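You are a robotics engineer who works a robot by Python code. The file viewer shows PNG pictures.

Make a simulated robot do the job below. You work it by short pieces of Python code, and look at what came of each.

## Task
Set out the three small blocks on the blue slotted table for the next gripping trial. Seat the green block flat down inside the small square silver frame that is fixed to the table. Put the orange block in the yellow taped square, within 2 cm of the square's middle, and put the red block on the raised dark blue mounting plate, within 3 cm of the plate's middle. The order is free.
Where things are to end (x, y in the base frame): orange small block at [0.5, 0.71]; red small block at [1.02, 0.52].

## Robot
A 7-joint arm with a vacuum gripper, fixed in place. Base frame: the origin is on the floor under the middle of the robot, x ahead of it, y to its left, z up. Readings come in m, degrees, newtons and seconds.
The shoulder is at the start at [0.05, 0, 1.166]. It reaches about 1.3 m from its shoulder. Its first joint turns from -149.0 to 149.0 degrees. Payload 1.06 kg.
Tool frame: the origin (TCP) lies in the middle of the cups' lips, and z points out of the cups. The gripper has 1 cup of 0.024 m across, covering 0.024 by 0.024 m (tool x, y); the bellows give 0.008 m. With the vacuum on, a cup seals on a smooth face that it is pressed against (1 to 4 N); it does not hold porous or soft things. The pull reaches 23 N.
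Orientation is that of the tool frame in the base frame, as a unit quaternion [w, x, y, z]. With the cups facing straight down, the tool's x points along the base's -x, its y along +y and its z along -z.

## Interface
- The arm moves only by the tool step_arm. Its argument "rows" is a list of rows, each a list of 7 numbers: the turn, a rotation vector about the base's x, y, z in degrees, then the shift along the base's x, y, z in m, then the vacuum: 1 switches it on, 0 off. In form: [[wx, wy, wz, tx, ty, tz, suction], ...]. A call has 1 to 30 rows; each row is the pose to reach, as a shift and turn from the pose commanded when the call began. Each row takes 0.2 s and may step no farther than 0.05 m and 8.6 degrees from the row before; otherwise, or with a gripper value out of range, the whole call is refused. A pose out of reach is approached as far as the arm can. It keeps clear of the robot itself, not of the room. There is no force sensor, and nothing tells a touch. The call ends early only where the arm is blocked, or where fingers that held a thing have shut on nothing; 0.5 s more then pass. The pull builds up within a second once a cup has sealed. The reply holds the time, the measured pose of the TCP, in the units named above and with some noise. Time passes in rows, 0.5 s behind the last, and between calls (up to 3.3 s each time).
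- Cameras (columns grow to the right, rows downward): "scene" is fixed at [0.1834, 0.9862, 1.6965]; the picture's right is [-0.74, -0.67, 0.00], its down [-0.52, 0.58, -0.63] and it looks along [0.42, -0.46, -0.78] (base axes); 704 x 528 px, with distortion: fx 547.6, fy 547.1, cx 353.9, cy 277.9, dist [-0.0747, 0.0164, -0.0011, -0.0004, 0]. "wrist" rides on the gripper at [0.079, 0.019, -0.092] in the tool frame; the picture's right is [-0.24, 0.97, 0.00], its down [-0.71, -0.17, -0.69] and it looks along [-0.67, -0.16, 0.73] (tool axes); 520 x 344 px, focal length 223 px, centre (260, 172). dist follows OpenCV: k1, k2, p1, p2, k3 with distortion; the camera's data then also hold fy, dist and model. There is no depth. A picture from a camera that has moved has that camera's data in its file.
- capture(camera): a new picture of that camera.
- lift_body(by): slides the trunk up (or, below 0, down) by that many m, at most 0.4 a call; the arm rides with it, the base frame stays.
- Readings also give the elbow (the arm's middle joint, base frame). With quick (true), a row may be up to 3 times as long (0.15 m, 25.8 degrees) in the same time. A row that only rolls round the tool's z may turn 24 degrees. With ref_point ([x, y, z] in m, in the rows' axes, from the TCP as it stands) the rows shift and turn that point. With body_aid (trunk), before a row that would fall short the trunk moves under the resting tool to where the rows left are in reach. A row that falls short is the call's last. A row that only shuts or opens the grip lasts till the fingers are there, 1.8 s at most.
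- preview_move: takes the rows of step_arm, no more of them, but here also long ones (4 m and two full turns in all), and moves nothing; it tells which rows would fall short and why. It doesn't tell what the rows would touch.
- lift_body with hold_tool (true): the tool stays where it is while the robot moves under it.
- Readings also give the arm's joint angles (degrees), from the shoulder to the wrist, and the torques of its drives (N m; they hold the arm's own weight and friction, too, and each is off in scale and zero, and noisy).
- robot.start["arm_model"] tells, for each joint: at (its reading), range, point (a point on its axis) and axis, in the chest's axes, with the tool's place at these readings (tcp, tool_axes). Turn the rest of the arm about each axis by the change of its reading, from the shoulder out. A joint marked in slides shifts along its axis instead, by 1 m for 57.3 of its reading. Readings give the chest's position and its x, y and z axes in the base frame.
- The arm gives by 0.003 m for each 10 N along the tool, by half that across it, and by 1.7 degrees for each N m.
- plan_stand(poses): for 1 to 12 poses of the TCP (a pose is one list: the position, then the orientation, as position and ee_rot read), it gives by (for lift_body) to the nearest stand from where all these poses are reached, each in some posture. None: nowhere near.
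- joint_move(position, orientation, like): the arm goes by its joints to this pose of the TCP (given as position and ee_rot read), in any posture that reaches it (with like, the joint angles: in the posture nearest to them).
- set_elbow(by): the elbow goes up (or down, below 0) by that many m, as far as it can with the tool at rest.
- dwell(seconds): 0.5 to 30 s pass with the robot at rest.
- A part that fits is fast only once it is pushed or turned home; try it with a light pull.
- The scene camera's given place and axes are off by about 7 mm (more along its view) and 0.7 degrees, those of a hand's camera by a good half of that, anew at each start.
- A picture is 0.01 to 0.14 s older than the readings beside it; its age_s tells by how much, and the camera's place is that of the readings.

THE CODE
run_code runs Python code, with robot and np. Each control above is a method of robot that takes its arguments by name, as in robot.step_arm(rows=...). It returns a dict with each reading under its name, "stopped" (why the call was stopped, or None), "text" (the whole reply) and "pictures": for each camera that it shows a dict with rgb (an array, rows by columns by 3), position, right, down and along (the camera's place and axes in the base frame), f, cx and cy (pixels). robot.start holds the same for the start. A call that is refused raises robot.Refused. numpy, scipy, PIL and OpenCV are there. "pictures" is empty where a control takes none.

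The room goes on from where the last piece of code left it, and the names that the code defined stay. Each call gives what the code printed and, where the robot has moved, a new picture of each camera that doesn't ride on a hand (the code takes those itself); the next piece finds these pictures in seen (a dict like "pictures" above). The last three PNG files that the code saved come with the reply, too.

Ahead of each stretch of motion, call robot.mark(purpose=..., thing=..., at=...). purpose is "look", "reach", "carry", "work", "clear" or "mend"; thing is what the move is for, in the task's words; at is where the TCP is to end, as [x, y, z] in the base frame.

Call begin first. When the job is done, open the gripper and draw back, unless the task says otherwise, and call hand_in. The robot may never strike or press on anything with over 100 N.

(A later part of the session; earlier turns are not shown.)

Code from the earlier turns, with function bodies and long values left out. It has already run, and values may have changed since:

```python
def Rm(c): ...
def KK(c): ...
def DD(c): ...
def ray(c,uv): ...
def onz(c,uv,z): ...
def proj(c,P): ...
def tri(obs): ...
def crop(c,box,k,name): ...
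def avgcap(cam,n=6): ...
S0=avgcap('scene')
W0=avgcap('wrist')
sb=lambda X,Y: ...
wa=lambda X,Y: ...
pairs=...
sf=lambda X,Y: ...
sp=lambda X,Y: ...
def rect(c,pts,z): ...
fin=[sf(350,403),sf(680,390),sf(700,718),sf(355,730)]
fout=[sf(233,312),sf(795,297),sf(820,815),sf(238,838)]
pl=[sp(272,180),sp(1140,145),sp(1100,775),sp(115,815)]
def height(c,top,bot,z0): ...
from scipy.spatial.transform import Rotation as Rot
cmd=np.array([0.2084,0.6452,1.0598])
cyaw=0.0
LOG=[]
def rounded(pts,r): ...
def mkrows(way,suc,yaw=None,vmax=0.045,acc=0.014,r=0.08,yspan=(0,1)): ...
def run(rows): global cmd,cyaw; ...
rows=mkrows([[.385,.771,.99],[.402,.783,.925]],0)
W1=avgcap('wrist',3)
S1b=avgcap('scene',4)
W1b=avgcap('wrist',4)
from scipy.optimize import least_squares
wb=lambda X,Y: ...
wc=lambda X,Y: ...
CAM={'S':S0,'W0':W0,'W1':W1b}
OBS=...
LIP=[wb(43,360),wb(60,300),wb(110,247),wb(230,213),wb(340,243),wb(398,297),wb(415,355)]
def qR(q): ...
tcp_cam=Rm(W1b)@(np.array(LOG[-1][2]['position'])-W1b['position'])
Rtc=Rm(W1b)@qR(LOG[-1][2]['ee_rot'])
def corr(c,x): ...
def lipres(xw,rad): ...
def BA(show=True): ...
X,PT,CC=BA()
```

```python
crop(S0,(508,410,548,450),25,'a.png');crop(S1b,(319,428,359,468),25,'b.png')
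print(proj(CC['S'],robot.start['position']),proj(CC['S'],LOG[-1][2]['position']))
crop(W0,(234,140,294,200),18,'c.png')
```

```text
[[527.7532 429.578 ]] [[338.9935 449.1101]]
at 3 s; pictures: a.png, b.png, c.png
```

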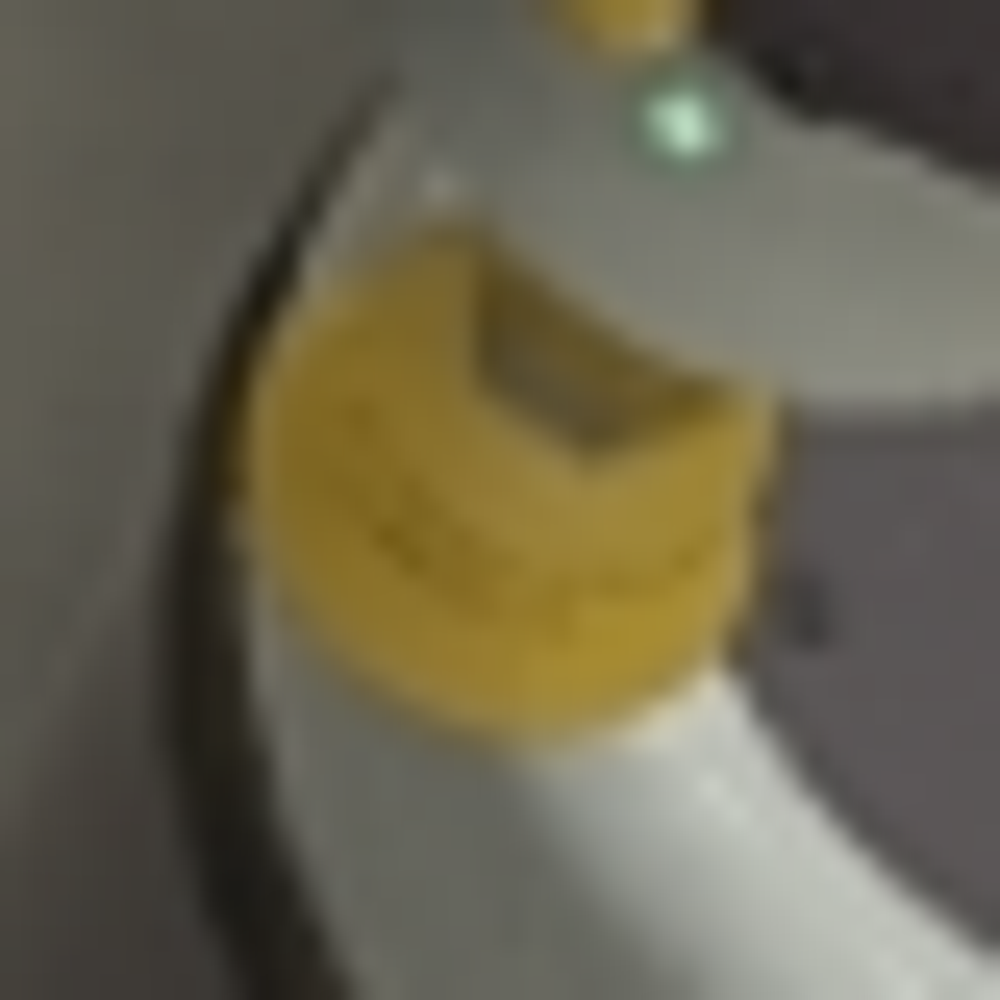

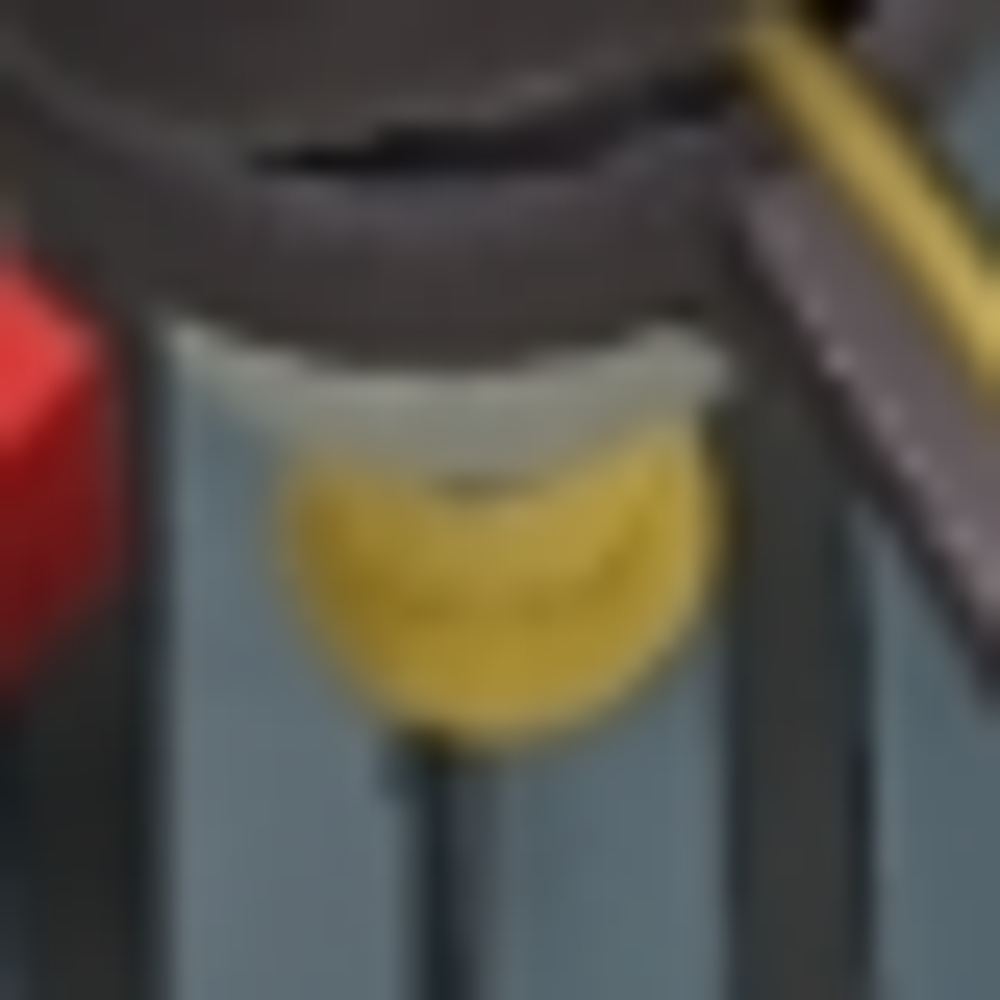

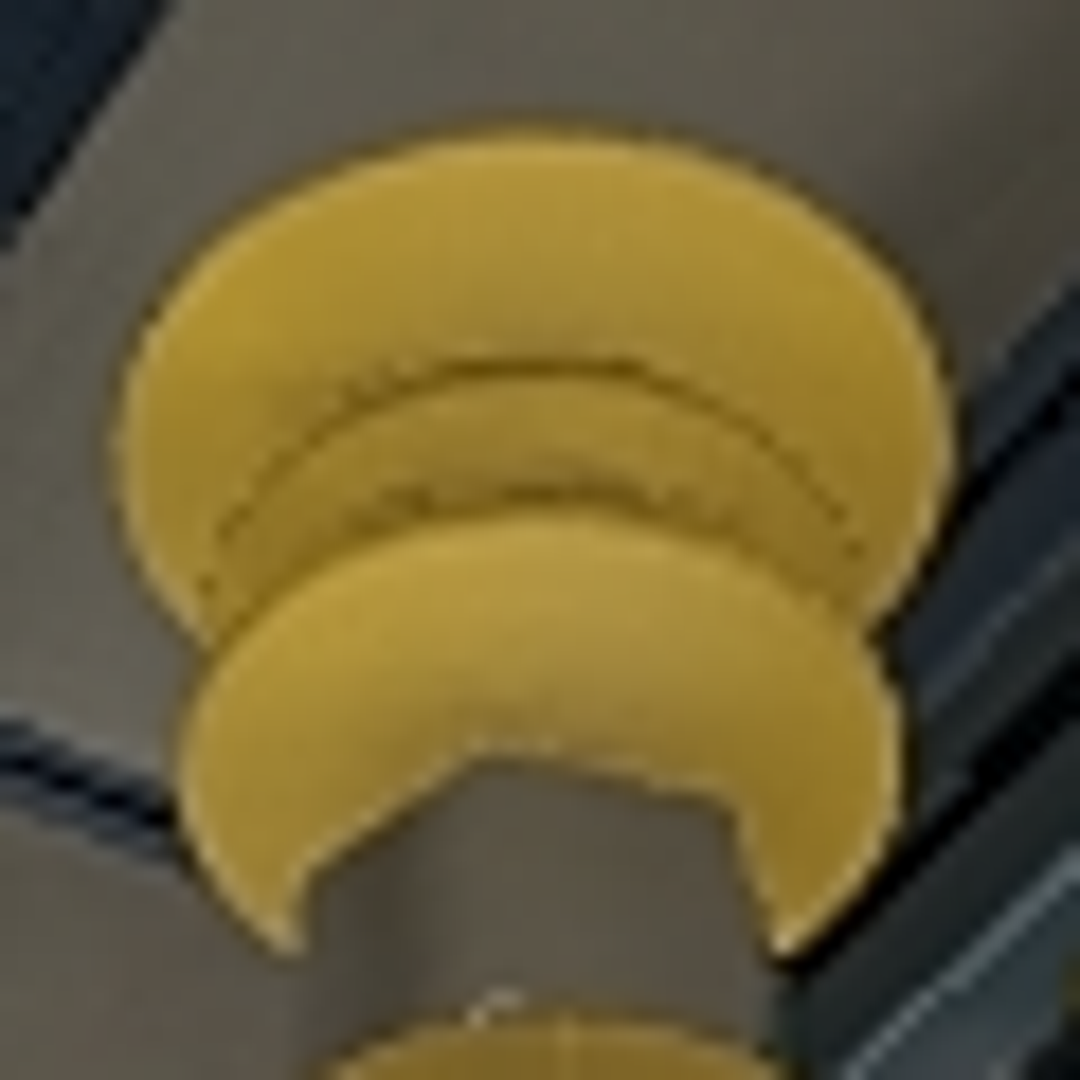

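```python
wl=lambda X,Y:(234+X/18,140+Y/18)
LIP=[wl(113,450),wl(140,335),wl(240,215),wl(380,152),wl(535,130),wl(700,150),wl(830,217),wl(925,335),wl(956,450),wl(925,560),wl(145,575)]
s0=lambda X,Y:(508+X/25,410+Y/25); s1=lambda X,Y:(319+X/25,428+Y/25)
SLIP={'W0':[s0(235,460),s0(270,600),s0(380,710),s0(520,755),s0(650,725),s0(735,635),s0(762,530)],
      'W1':[s1(272,530),s1(305,650),s1(390,728),s1(500,757),s1(620,718),s1(700,625),s1(725,530)]}
def tcp_of(c): return np.array(c['position'])+Rm(c).T@tcp_cam
tcp_cam=np.array([-0.0007,-0.00365,0.12455])
def BA(show=True):
    names=sorted({k for _,k,_ in OBS});views=[v for v in CAM if v!='S']
    P0=[]
    for n in names:
        o=[(CAM[v],uv) for v,k,uv in OBS if k==n];P0.append(tri(o)[0] if len(o)>1 else onz(o[0][0],o[0][1],.86))
    nv=len(views);groups={}
    for i,n in enumerate(names): groups.setdefault(n.split('_')[0].replace('fo','fi'),[]).append(i)
    def cams(x):
        C={'S':corr(S0,x[:6])}
        for i,v in enumerate(views):
            c=corr(CAM[v],x[13+6*i:19+6*i]);C[v]=corr(c,x[6:12]);C[v]['tcp']=tcp_of(c)
        return C
    idx={v:[(names.index(k),uv) for vv,k,uv in OBS if vv==v] for v in CAM}
    def f(x):
        C=cams(x);P=x[13+6*nv:].reshape(-1,3);r=[]
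        for v in CAM:
            if idx[v]: r+=list(((proj(C[v],P[[i for i,_ in idx[v]]])-np.array([u for _,u in idx[v]]))/0.3).ravel())
        r+=list(x[:3]/[.005,.005,.009])+list(x[3:6]/np.radians(.5))+list(x[6:9]/[.003,.003,.005])+list(x[9:12]/np.radians(.3))+[(x[12]-.0125)/.002]
        for i in range(nv): r+=list(x[13+6*i:16+6*i]/.0005)+list(x[16+6*i:19+6*i]/np.radians(.08))
        for g,ii in groups.items(): r+=list((P[ii,2]-P[ii,2].mean())/.0002)
        for v,pts in SLIP.items():
            t=C[v]['tcp']
            r+=[(np.linalg.norm(onz(C['S'],uv,t[2])-t)-x[12])/.0007 for uv in pts]
        return np.array(r+lipres(x[6:12],x[12]))
    x0=np.r_[np.zeros(12),.012,np.zeros(6*nv),np.ravel(P0)]
    s=least_squares(f,x0,x_scale=1e-3,loss='soft_l1',f_scale=2);x=s.x
    P=x[13+6*nv:].reshape(-1,3);sd=np.sqrt(np.diag(np.linalg.inv(s.jac.T@s.jac)))
    print('cost',s.cost,'n',len(s.fun)-len(x));print('scene',x[:3],np.degrees(x[3:6]));print('wrist',x[6:9],np.degrees(x[9:12]),'sd',sd[6:9],'lip',x[12])
    for i,v in enumerate(views): print(v,x[13+6*i:16+6*i],np.degrees(x[16+6*i:19+6*i]))
    for g,ii in groups.items(): print(g,len(ii),P[ii].mean(0),'sd',sd[13+6*nv:].reshape(-1,3)[ii].mean(0))
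    return x,dict(zip(names,P)),cams(x)
X,PT,CC=BA()
```

```text
cost 28.675152103077014 n 99
scene [-0.001   0.0009  0.0015] [-0.2138 -0.1668  0.0268]
wrist [-0.0028 -0.0004  0.0042] [-0.0616  0.0432  0.2384] sd [0.0004 0.0004 0.0016] lip 0.012703238327808352
W0 [ 0.      0.0002 -0.0001] [0.0045 0.0382 0.0626]
W1 [-0.     -0.0002  0.0001] [-0.0073 -0.0312 -0.0437]
fi 8 [0.6878 0.4913 0.8469] sd [0.0026 0.0019 0.0023]
gr 4 [0.5182 0.8561 0.8594] sd [0.0014 0.0009 0.0016]
or 4 [0.5773 0.7822 0.8546] sd [0.0016 0.001  0.0017]
r2 4 [0.4643 0.7909 0.8702] sd [0.0012 0.0008 0.0014]
r2b 1 [0.4447 0.8056 0.8358] sd [0.0014 0.0008 0.0019]
red 4 [0.4065 0.7828 0.8691] sd [0.001  0.0008 0.0013]
tape 4 [0.5023 0.7067 0.8351] sd [0.0014 0.0009 0.0016]
at 3 s; pictures: none, as the robot has not moved
```

```python
robot.mark(purpose='reach',thing='red block',at=[.464,.791,.868])
r=run(mkrows([[.463,.7915,.915],[.463,.7915,.887]],0,r=0.03))
W2=avgcap('wrist',3);S2=avgcap('scene',3)
print(W2['position'],W2['right'],W2['along'],tcp_of(W2))
crop(W2,(200,95,420,265),6,'a.png');crop(W2,(60,130,260,320),6,'b.png')
```

```text
t: 4.0
position: [0.462, 0.7921, 0.8883]
ee_rot: [0.001, 0.0, 1.0, 0.0]
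joint angles: [-62.5, 84.6, 10.2, 13.7, 0.0, -84.6, 62.4]
joint torques: [1.67, 25.09, -1.75, -2.72, 0.24, 0.08, -0.11]
elbow: [0.4167, 0.7038, 1.091]
joints allow a turn about the tool's z of: [110.0, -230.0]
trunk travel left (down, up): [-0.661, 0.049]
chest position: [0.0003, -0.0005, 1.1658]
chest axes: [[1.0, 0.0, 0.0], [0.0, 1.0, -0.0002], [0.0, 0.0002, 1.0]]
cmd [0.463  0.7915 0.887 ] 0.0 stopped None err [-0.001   0.0006  0.0013]
[0.383  0.8118 0.9801] [ 0.2364  0.9717 -0.0008] [ 0.664  -0.1621 -0.73  ] [0.4629 0.7916 0.8867]
at 4 s; pictures: scene, a.png, b.png
```

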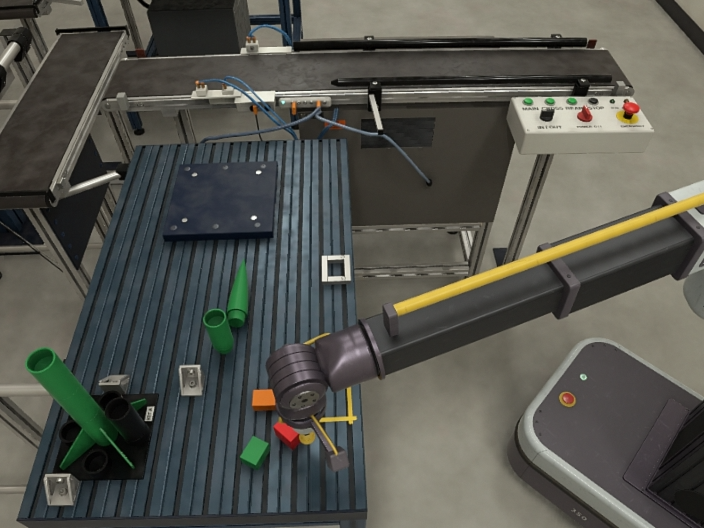

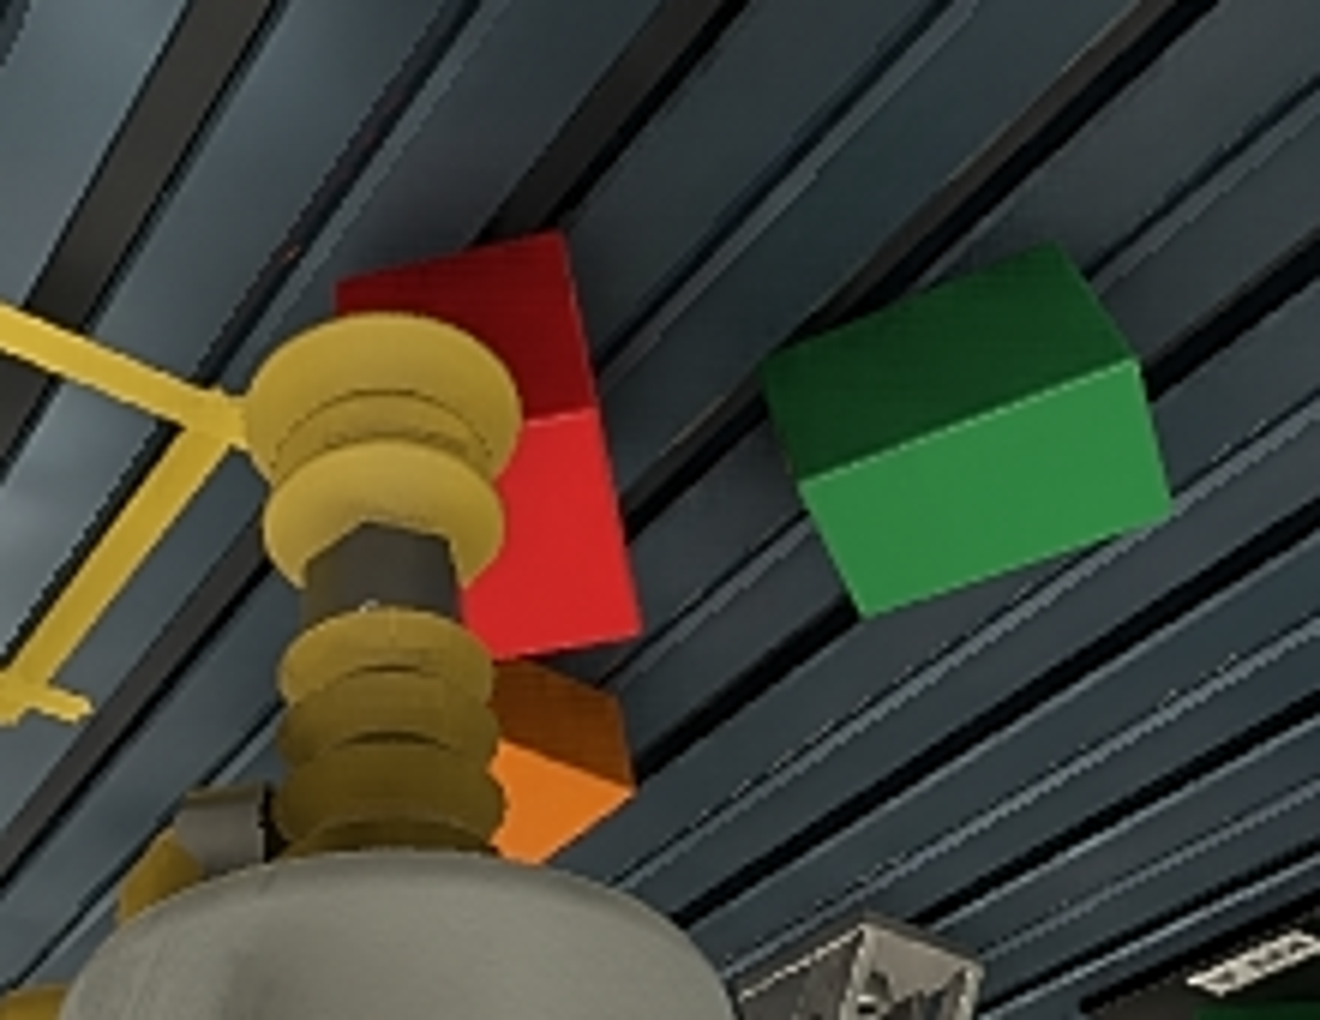

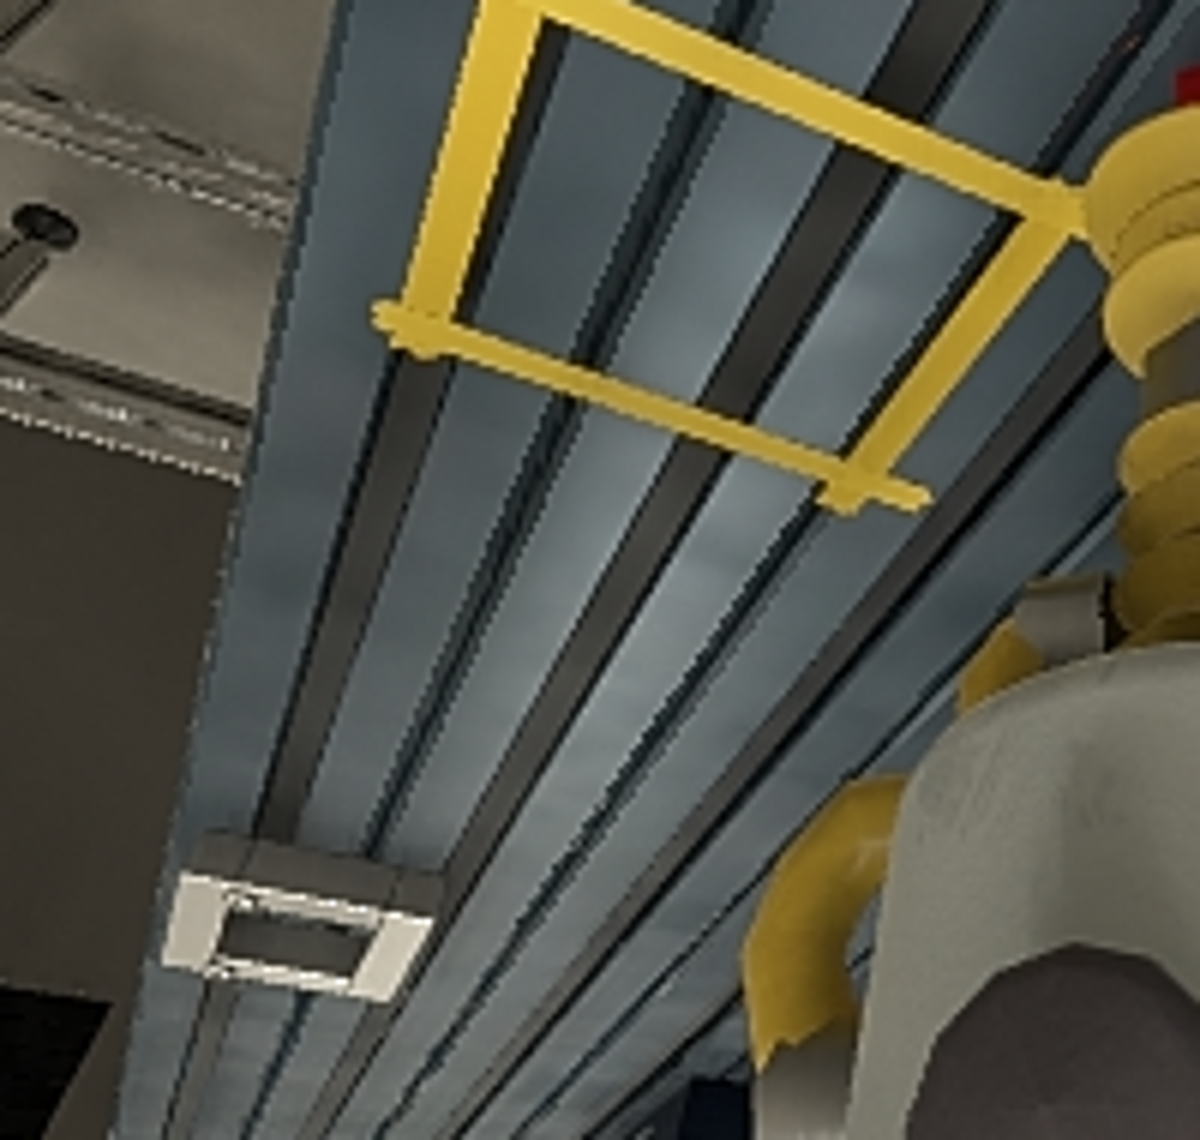

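```python
w2a=lambda X,Y:(200+X/6,95+Y/6); w2b=lambda X,Y:(60+X/6,130+Y/6)
CAM['W2']=W2
OBS+=[('W2','gr_far',w2a(866,618)),('W2','gr_r',w2a(800,485)),('W2','gr_n',w2a(1137,357)),('W2','gr_l',w2a(1171,512)),('W2','or_nl',w2a(636,791)),
('W2','tape_fr',w2b(427,329)),('W2','tape_fl',w2b(858,478)),('W2','tape_nl',w2b(1052,210)),
('W2','fo_nr',w2b(180,871)),('W2','fo_nl',w2b(436,917)),('W2','fo_fl',w2b(389,1002)),('W2','fo_fr',w2b(162,963)),
('W2','fi_nr',w2b(228,908)),('W2','fi_nl',w2b(378,933)),('W2','fi_fl',w2b(354,980)),('W2','fi_fr',w2b(214,955))]
X,PT,CC=BA()
c=CC['W2'];zt=PT['r2_n'][2];zb=PT['tape_nl'][2]
a=onz(c,w2a(597,408),zt);b=onz(c,w2a(641,633),zt);d=onz(c,w2a(563,230),zb);e=onz(c,w2a(335,283),zb)
print(a,b,d,e,np.linalg.norm(a-b),np.linalg.norm(d-e),(a+b)/2+(e-d)/2)
crop(S2,(220,360,380,500),8,'a.png')
```

```text
cost 48.58158881772839 n 131
scene [-0.002   0.0013  0.0006] [-0.1964 -0.1392 -0.0885]
wrist [-0.0028 -0.0003  0.0039] [-0.059   0.0417  0.1377] sd [0.0003 0.0004 0.0015] lip 0.012720758770586378
W0 [-0.      0.0002 -0.0001] [0.0237 0.0369 0.0582]
W1 [ 0.0002 -0.0006  0.0003] [ 0.0354 -0.0205 -0.0224]
W2 [-0.0002  0.0003 -0.0002] [-0.0656 -0.0098 -0.0229]
fi 8 [0.6884 0.4913 0.8463] sd [0.0022 0.0016 0.002 ]
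gr 4 [0.518  0.8566 0.8588] sd [0.0013 0.0007 0.0014]
or 4 [0.5774 0.7826 0.8539] sd [0.0015 0.0008 0.0015]
r2 4 [0.4641 0.7913 0.8697] sd [0.0011 0.0007 0.0013]
r2b 1 [0.4444 0.8059 0.8354] sd [0.0013 0.0006 0.0018]
red 4 [0.4064 0.783  0.8685] sd [0.0009 0.0007 0.0012]
tape 4 [0.5024 0.7066 0.8343] sd [0.0013 0.0007 0.0014]
[0.4815 0.8107 0.8697] [0.5201 0.8116 0.8697] [0.4826 0.8109 0.8344] [0.4836 0.781  0.8344] 0.038649558782879845 0.029969423911067945 [0.5013 0.7962 0.8697]
at 4 s; pictures: a.png
```

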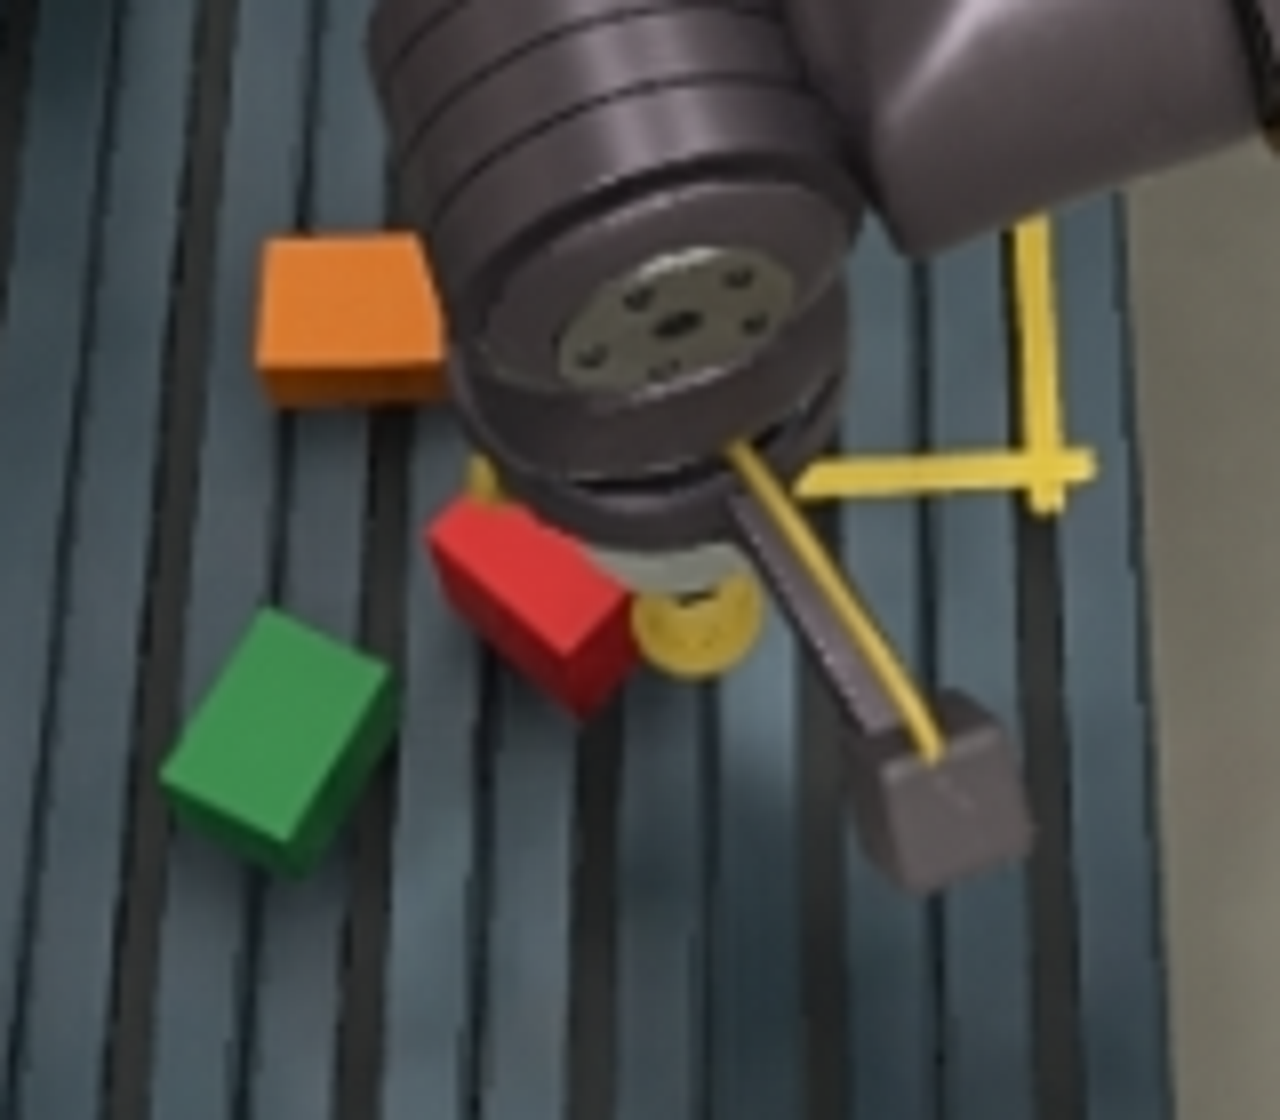

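```python
def redmask(c):
    a=c['rgb'].astype(int);return (a[...,0]>70)&(a[...,0]>2.8*a[...,1])&(a[...,0]>2.5*a[...,2])&(abs(a[...,1]-a[...,2])<18)
def cen(c,box):
    m=redmask(c)[box[1]:box[3],box[0]:box[2]];y,x=np.nonzero(m);return len(x),x.mean()+box[0],y.mean()+box[1]
print(cen(W2,(200,95,420,265)),cen(S2,(220,360,380,500)))
print(robot.dwell(seconds=0.5)['text'])
W2b=avgcap('wrist',3);S2b=avgcap('scene',3)
print(cen(W2b,(200,95,420,265)),cen(S2b,(220,360,380,500)))
print(W2b['position'],W2b['right'],W2b['along'],tcp_of(W2b))
crop(W2b,(200,95,420,265),6,'a.png')
```

```text
(1395, np.float64(288.55913978494624), np.float64(169.5505376344086)) (365, np.float64(286.74520547945207), np.float64(434.8191780821918))
t: 4.5
position: [0.4619, 0.7922, 0.8883]
ee_rot: [0.001, 0.0, 1.0, 0.0]
joint angles: [-62.5, 84.6, 10.2, 13.7, 0.0, -84.6, 62.5]
joint torques: [1.13, 24.51, -2.08, -3.18, 0.37, 0.04, -0.1]
elbow: [0.4141, 0.7041, 1.091]
trunk travel left (down, up): [-0.661, 0.049]
chest position: [0.0003, -0.0005, 1.1658]
chest axes: [[1.0, 0.0, 0.0], [0.0, 1.0, -0.0002], [0.0, 0.0002, 1.0]]
(1398, np.float64(288.45636623748214), np.float64(169.45493562231758)) (359, np.float64(286.7799442896936), np.float64(434.9387186629526))
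[0.3829 0.8119 0.9802] [ 0.2366  0.9717 -0.0008] [ 0.664  -0.1623 -0.73  ] [0.4628 0.7916 0.8868]
at 5 s; pictures: scene, a.png
```

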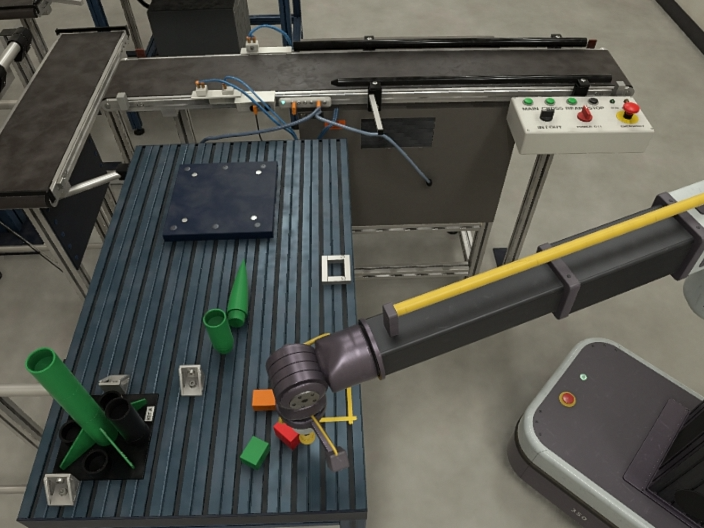

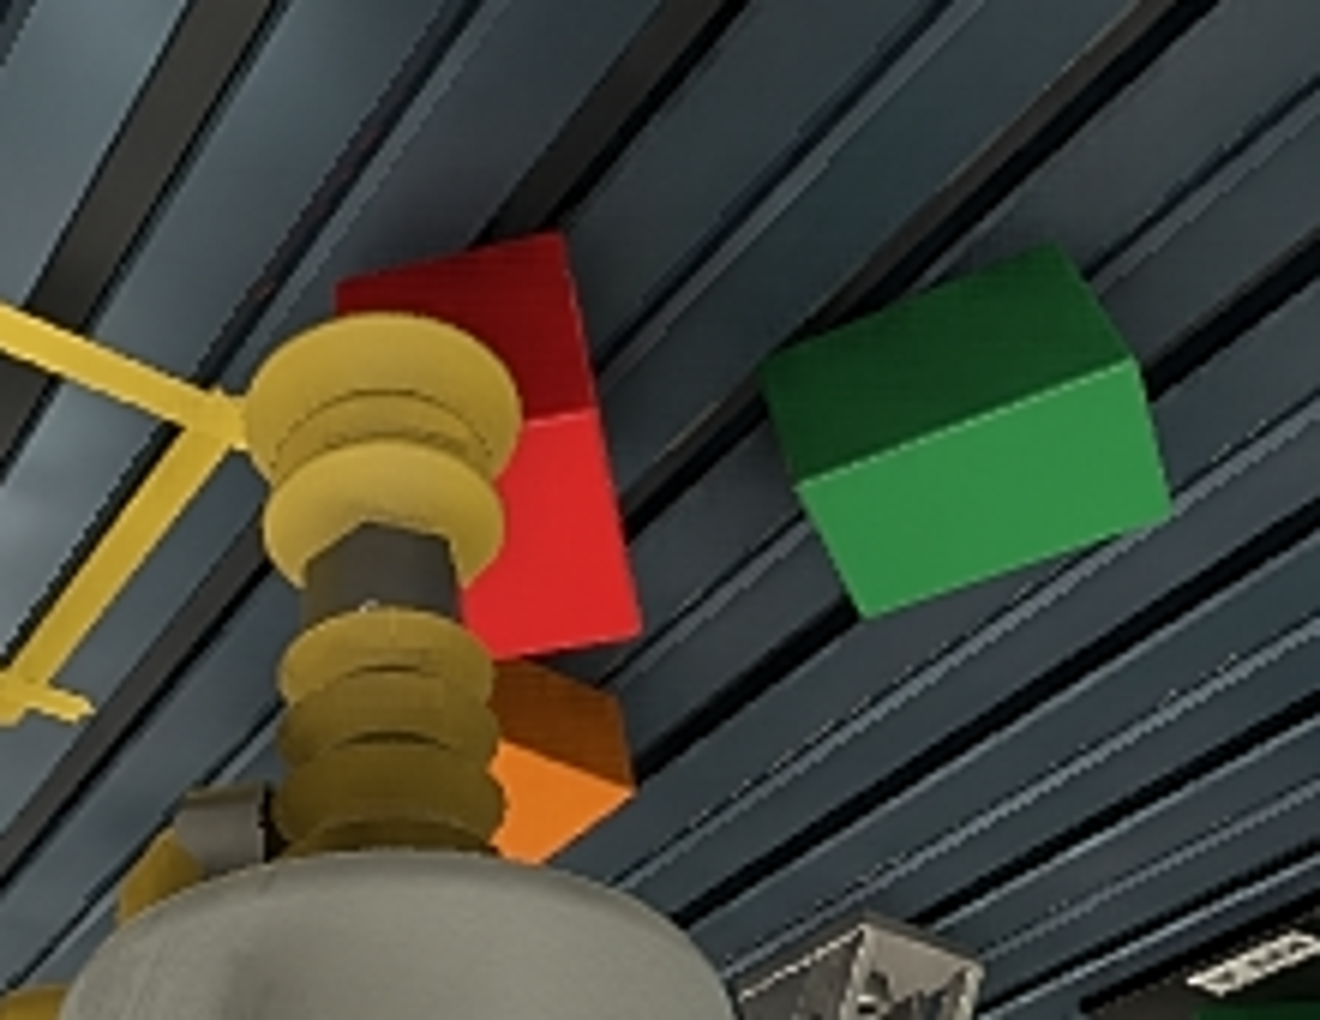

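```python
robot.mark(purpose='reach',thing='red block',at=[.5015,.796,.866])
def absrows(L): return [[0,0,float((q[4] if len(q)>4 else cyaw)-cyaw),*map(float,np.array(q[:3])-cmd),q[3]] for q in L]
r=run(absrows([(.474,.793,.887,0),(.491,.795,.886,0),(.4995,.7958,.883,0),(.5015,.796,.879,0)]))
W3=avgcap('wrist',3);print(tcp_of(W3));crop(W3,(170,60,420,250),5,'a.png')
print(cen(W3,(170,60,420,250)))
```

```text
t: 5.7
position: [0.502, 0.7973, 0.8803]
ee_rot: [0.001, 0.0, 1.0, 0.0]
joint angles: [-60.4, 84.3, 10.9, 14.4, 0.0, -84.3, 60.4]
joint torques: [1.52, 24.7, -2.14, -3.25, 0.28, 0.08, -0.08]
elbow: [0.4512, 0.7083, 1.0837]
joints allow a turn about the tool's z of: [110.0, -230.0]
trunk travel left (down, up): [-0.661, 0.049]
chest position: [0.0003, -0.0005, 1.1658]
chest axes: [[1.0, 0.0, 0.0], [0.0, 1.0, -0.0002], [0.0, 0.0002, 1.0]]
cmd [0.5015 0.796  0.879 ] 0.0 stopped None err [0.0005 0.0013 0.0013]
[0.502  0.7964 0.8797]
(3012, np.float64(258.5760292164675), np.float64(124.83532536520585))
at 6 s; pictures: scene, a.png
```

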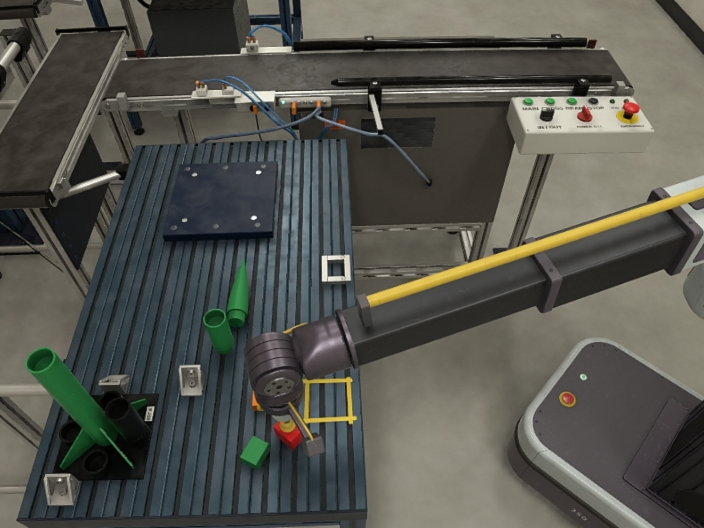

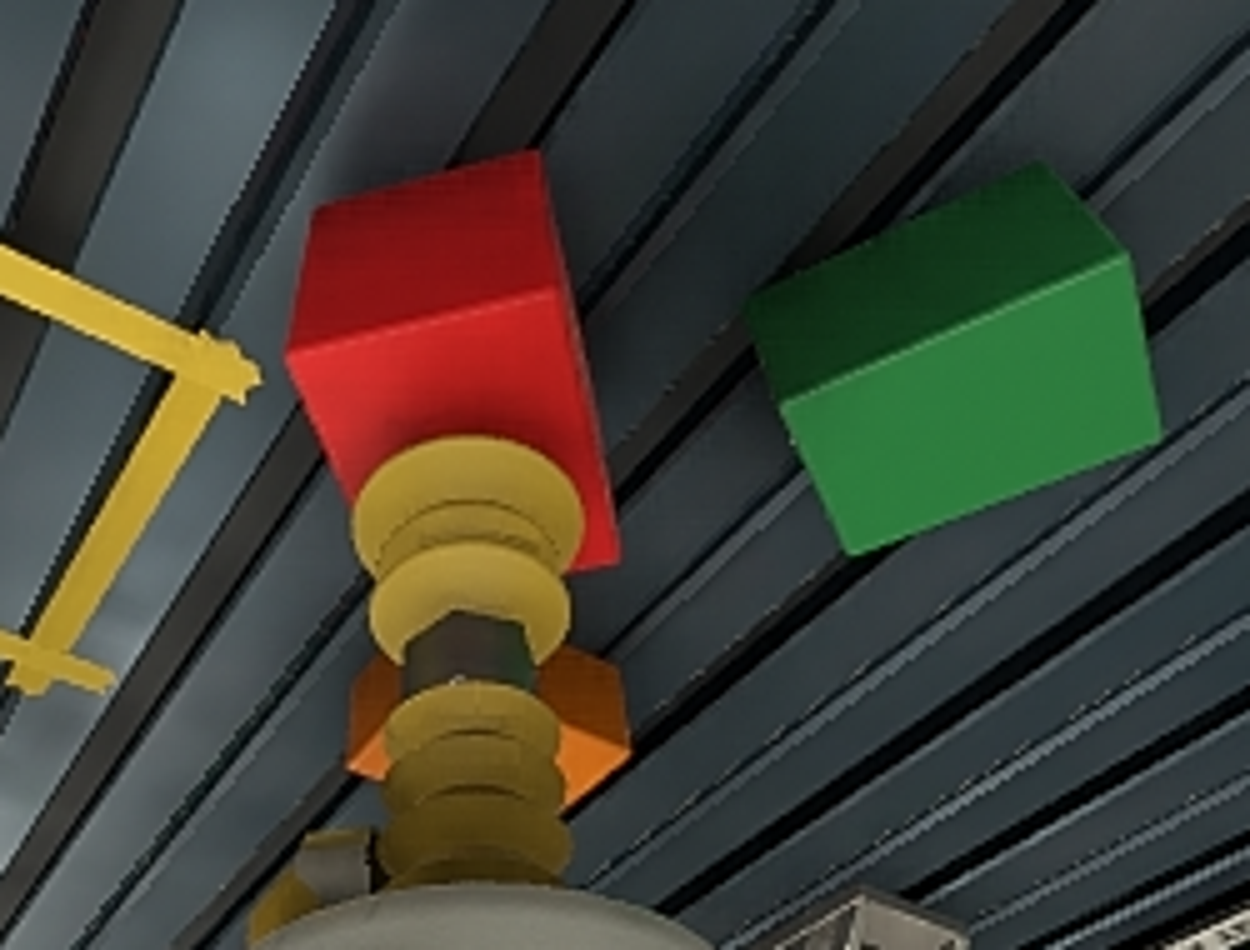

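```python
w3=lambda X,Y:(170+X/5,60+Y/5)
CAM['W3']=W3
OBS+=[('W3','gr_far',w3(850,558)),('W3','gr_r',w3(781,405)),('W3','gr_n',w3(1130,253)),('W3','gr_l',w3(1162,439)),('W3','or_nl',w3(632,751)),('W3','or_fr',w3(346,768)),
('W3','tape_nl',w3(208,367)),('W3','tape_fl',w3(43,659)),
('W3','r3_n',w3(558,287)),('W3','r3_r',w3(285,355)),('W3','r3_l',w3(621,562)),('W2','r3_n',w2a(597,408)),('W2','r3_l',w2a(641,633)),('S','r3_n',sb(568,657)),('S','r3_l',sb(424,535))]
X,PT,CC=BA()
ctr=(PT['r3_r']+PT['r3_l'])/2;print(ctr,CC['W3']['tcp'],ctr-CC['W3']['tcp'])
```

```text
cost 52.42140457690168 n 155
scene [-0.0017  0.0014  0.0005] [-0.1921 -0.1608 -0.0809]
wrist [-0.0028 -0.0004  0.004 ] [-0.0828  0.0502  0.1253] sd [0.0003 0.0004 0.0015] lip 0.01272051855161358
W0 [-0.      0.0002 -0.0001] [0.0277 0.0372 0.0582]
W1 [ 0.0002 -0.0006  0.0003] [ 0.0403 -0.02   -0.0169]
W2 [-0.0003  0.0004 -0.0003] [-0.067   0.0127 -0.0152]
W3 [ 0.0001 -0.      0.0001] [-0.0091 -0.0227 -0.0137]
fi 8 [0.6885 0.4915 0.8464] sd [0.0021 0.0015 0.0019]
gr 4 [0.5181 0.8566 0.8588] sd [0.0012 0.0006 0.0014]
or 4 [0.5775 0.7828 0.8538] sd [0.0014 0.0006 0.0014]
r2 4 [0.4642 0.7913 0.8697] sd [0.001  0.0006 0.0013]
r2b 1 [0.4445 0.8059 0.8353] sd [0.0012 0.0005 0.0018]
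r3 3 [0.4953 0.8011 0.8691] sd [0.0011 0.0005 0.0014]
red 4 [0.4064 0.783  0.8685] sd [0.0009 0.0006 0.0012]
tape 4 [0.5025 0.7067 0.8343] sd [0.0012 0.0006 0.0013]
[0.502  0.7964 0.8691] [0.5021 0.7964 0.8797] [-0.      0.     -0.0106]
at 6 s; pictures: none, as the robot has not moved
```

```python
r=run(absrows([(.5015,.796,.873,1),(.5015,.796,.868,1),(.5015,.796,.8655,1)]))
W4=avgcap('wrist',3);print(tcp_of(W4));crop(W4,(170,60,420,250),5,'a.png')
```

```text
t: 6.5
position: [0.501, 0.7972, 0.8689]
ee_rot: [0.001, 0.0, 1.0, 0.001]
joint angles: [-60.5, 83.5, 10.9, 14.4, 0.0, -83.5, 60.5]
joint torques: [1.69, -3.34, 0.17, -0.08, 0.37, -0.07, -0.1]
elbow: [0.4511, 0.7131, 1.0722]
joints allow a turn about the tool's z of: [110.0, -230.0]
trunk travel left (down, up): [-0.661, 0.049]
chest position: [-0.0003, -0.0, 1.166]
chest axes: [[1.0, 0.0, 0.0003], [0.0, 1.0, 0.0005], [-0.0003, -0.0005, 1.0]]
cmd [0.5015 0.796  0.8655] 0.0 stopped None err [-0.0005  0.0012  0.0034]
[0.5031 0.7958 0.8685]
at 7 s; pictures: scene, a.png
```

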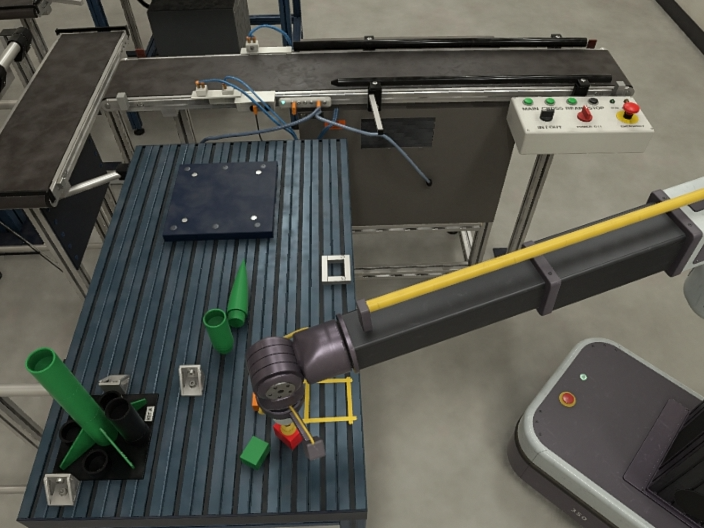

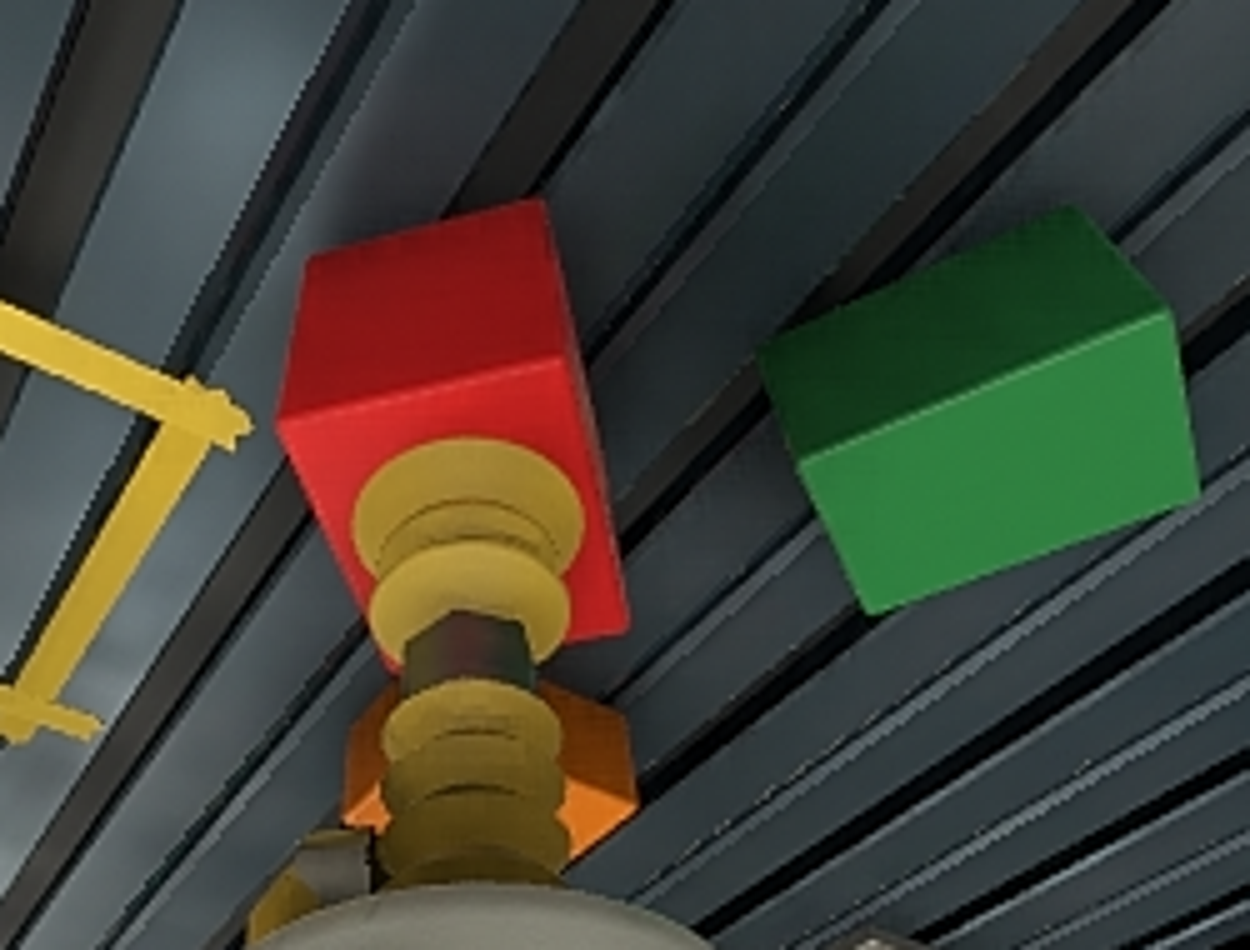

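```python
ZT=0.8340
print(height(CC['S'],sp(1100,775),sp(1108,835),ZT),height(CC['S'],sp(115,815),sp(135,870),ZT))
Q=rect(CC['S'],pl,ZT+.02)
rows=mkrows([[.5015,.796,.99],[1.018,.517,.99],[1.018,.517,.905]],1,r=0.09);print(len(rows))
pv=robot.preview_move(rows=rows);print(pv['text'])
if 'every row is in reach' in pv['text']:
    robot.mark(purpose='carry',thing='red block',at=[1.018,.517,.889])
    r=run(rows)
    W5=avgcap('wrist',3);S5=avgcap('scene',3);print(tcp_of(W5));crop(W5,(0,0,520,344),3,'a.png');crop(S5,(150,145,290,255),9,'b.png')
```

```text
(array([0.854 , 0.5143, 0.834 ]), np.float64(0.0206), np.float64(0.23526761351075176)) (array([1.0186, 0.679 , 0.834 ]), np.float64(0.019), np.float64(0.17142668601202038))
 c [1.0176 0.5147 0.854 ] len [0.2307 0.231  0.2326 0.2311] ang [-134.6  135.3   45.4  -45.2]
20
every row is in reach
t: 10.9
position: [1.0181, 0.517, 0.9077]
ee_rot: [0.001, 0.0, 1.0, 0.0]
joint angles: [-28.1, 86.6, 17.2, 18.2, 0.0, -86.6, 28.1]
joint torques: [0.81, 5.85, 0.31, -1.24, 0.41, 0.05, -0.11]
elbow: [0.9295, 0.4729, 1.1089]
joints allow a turn about the tool's z of: [140.0, -200.0]
trunk travel left (down, up): [-0.661, 0.049]
chest position: [-0.0004, -0.0001, 1.1647]
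chest axes: [[1.0, 0.0, -0.0001], [0.0, 1.0, 0.0], [0.0001, 0.0, 1.0]]
cmd [1.018 0.517 0.905] 0.0 stopped None err [0.0001 0.     0.0027]
[1.0194 0.5176 0.9069]
at 11 s; pictures: scene, a.png, b.png
```

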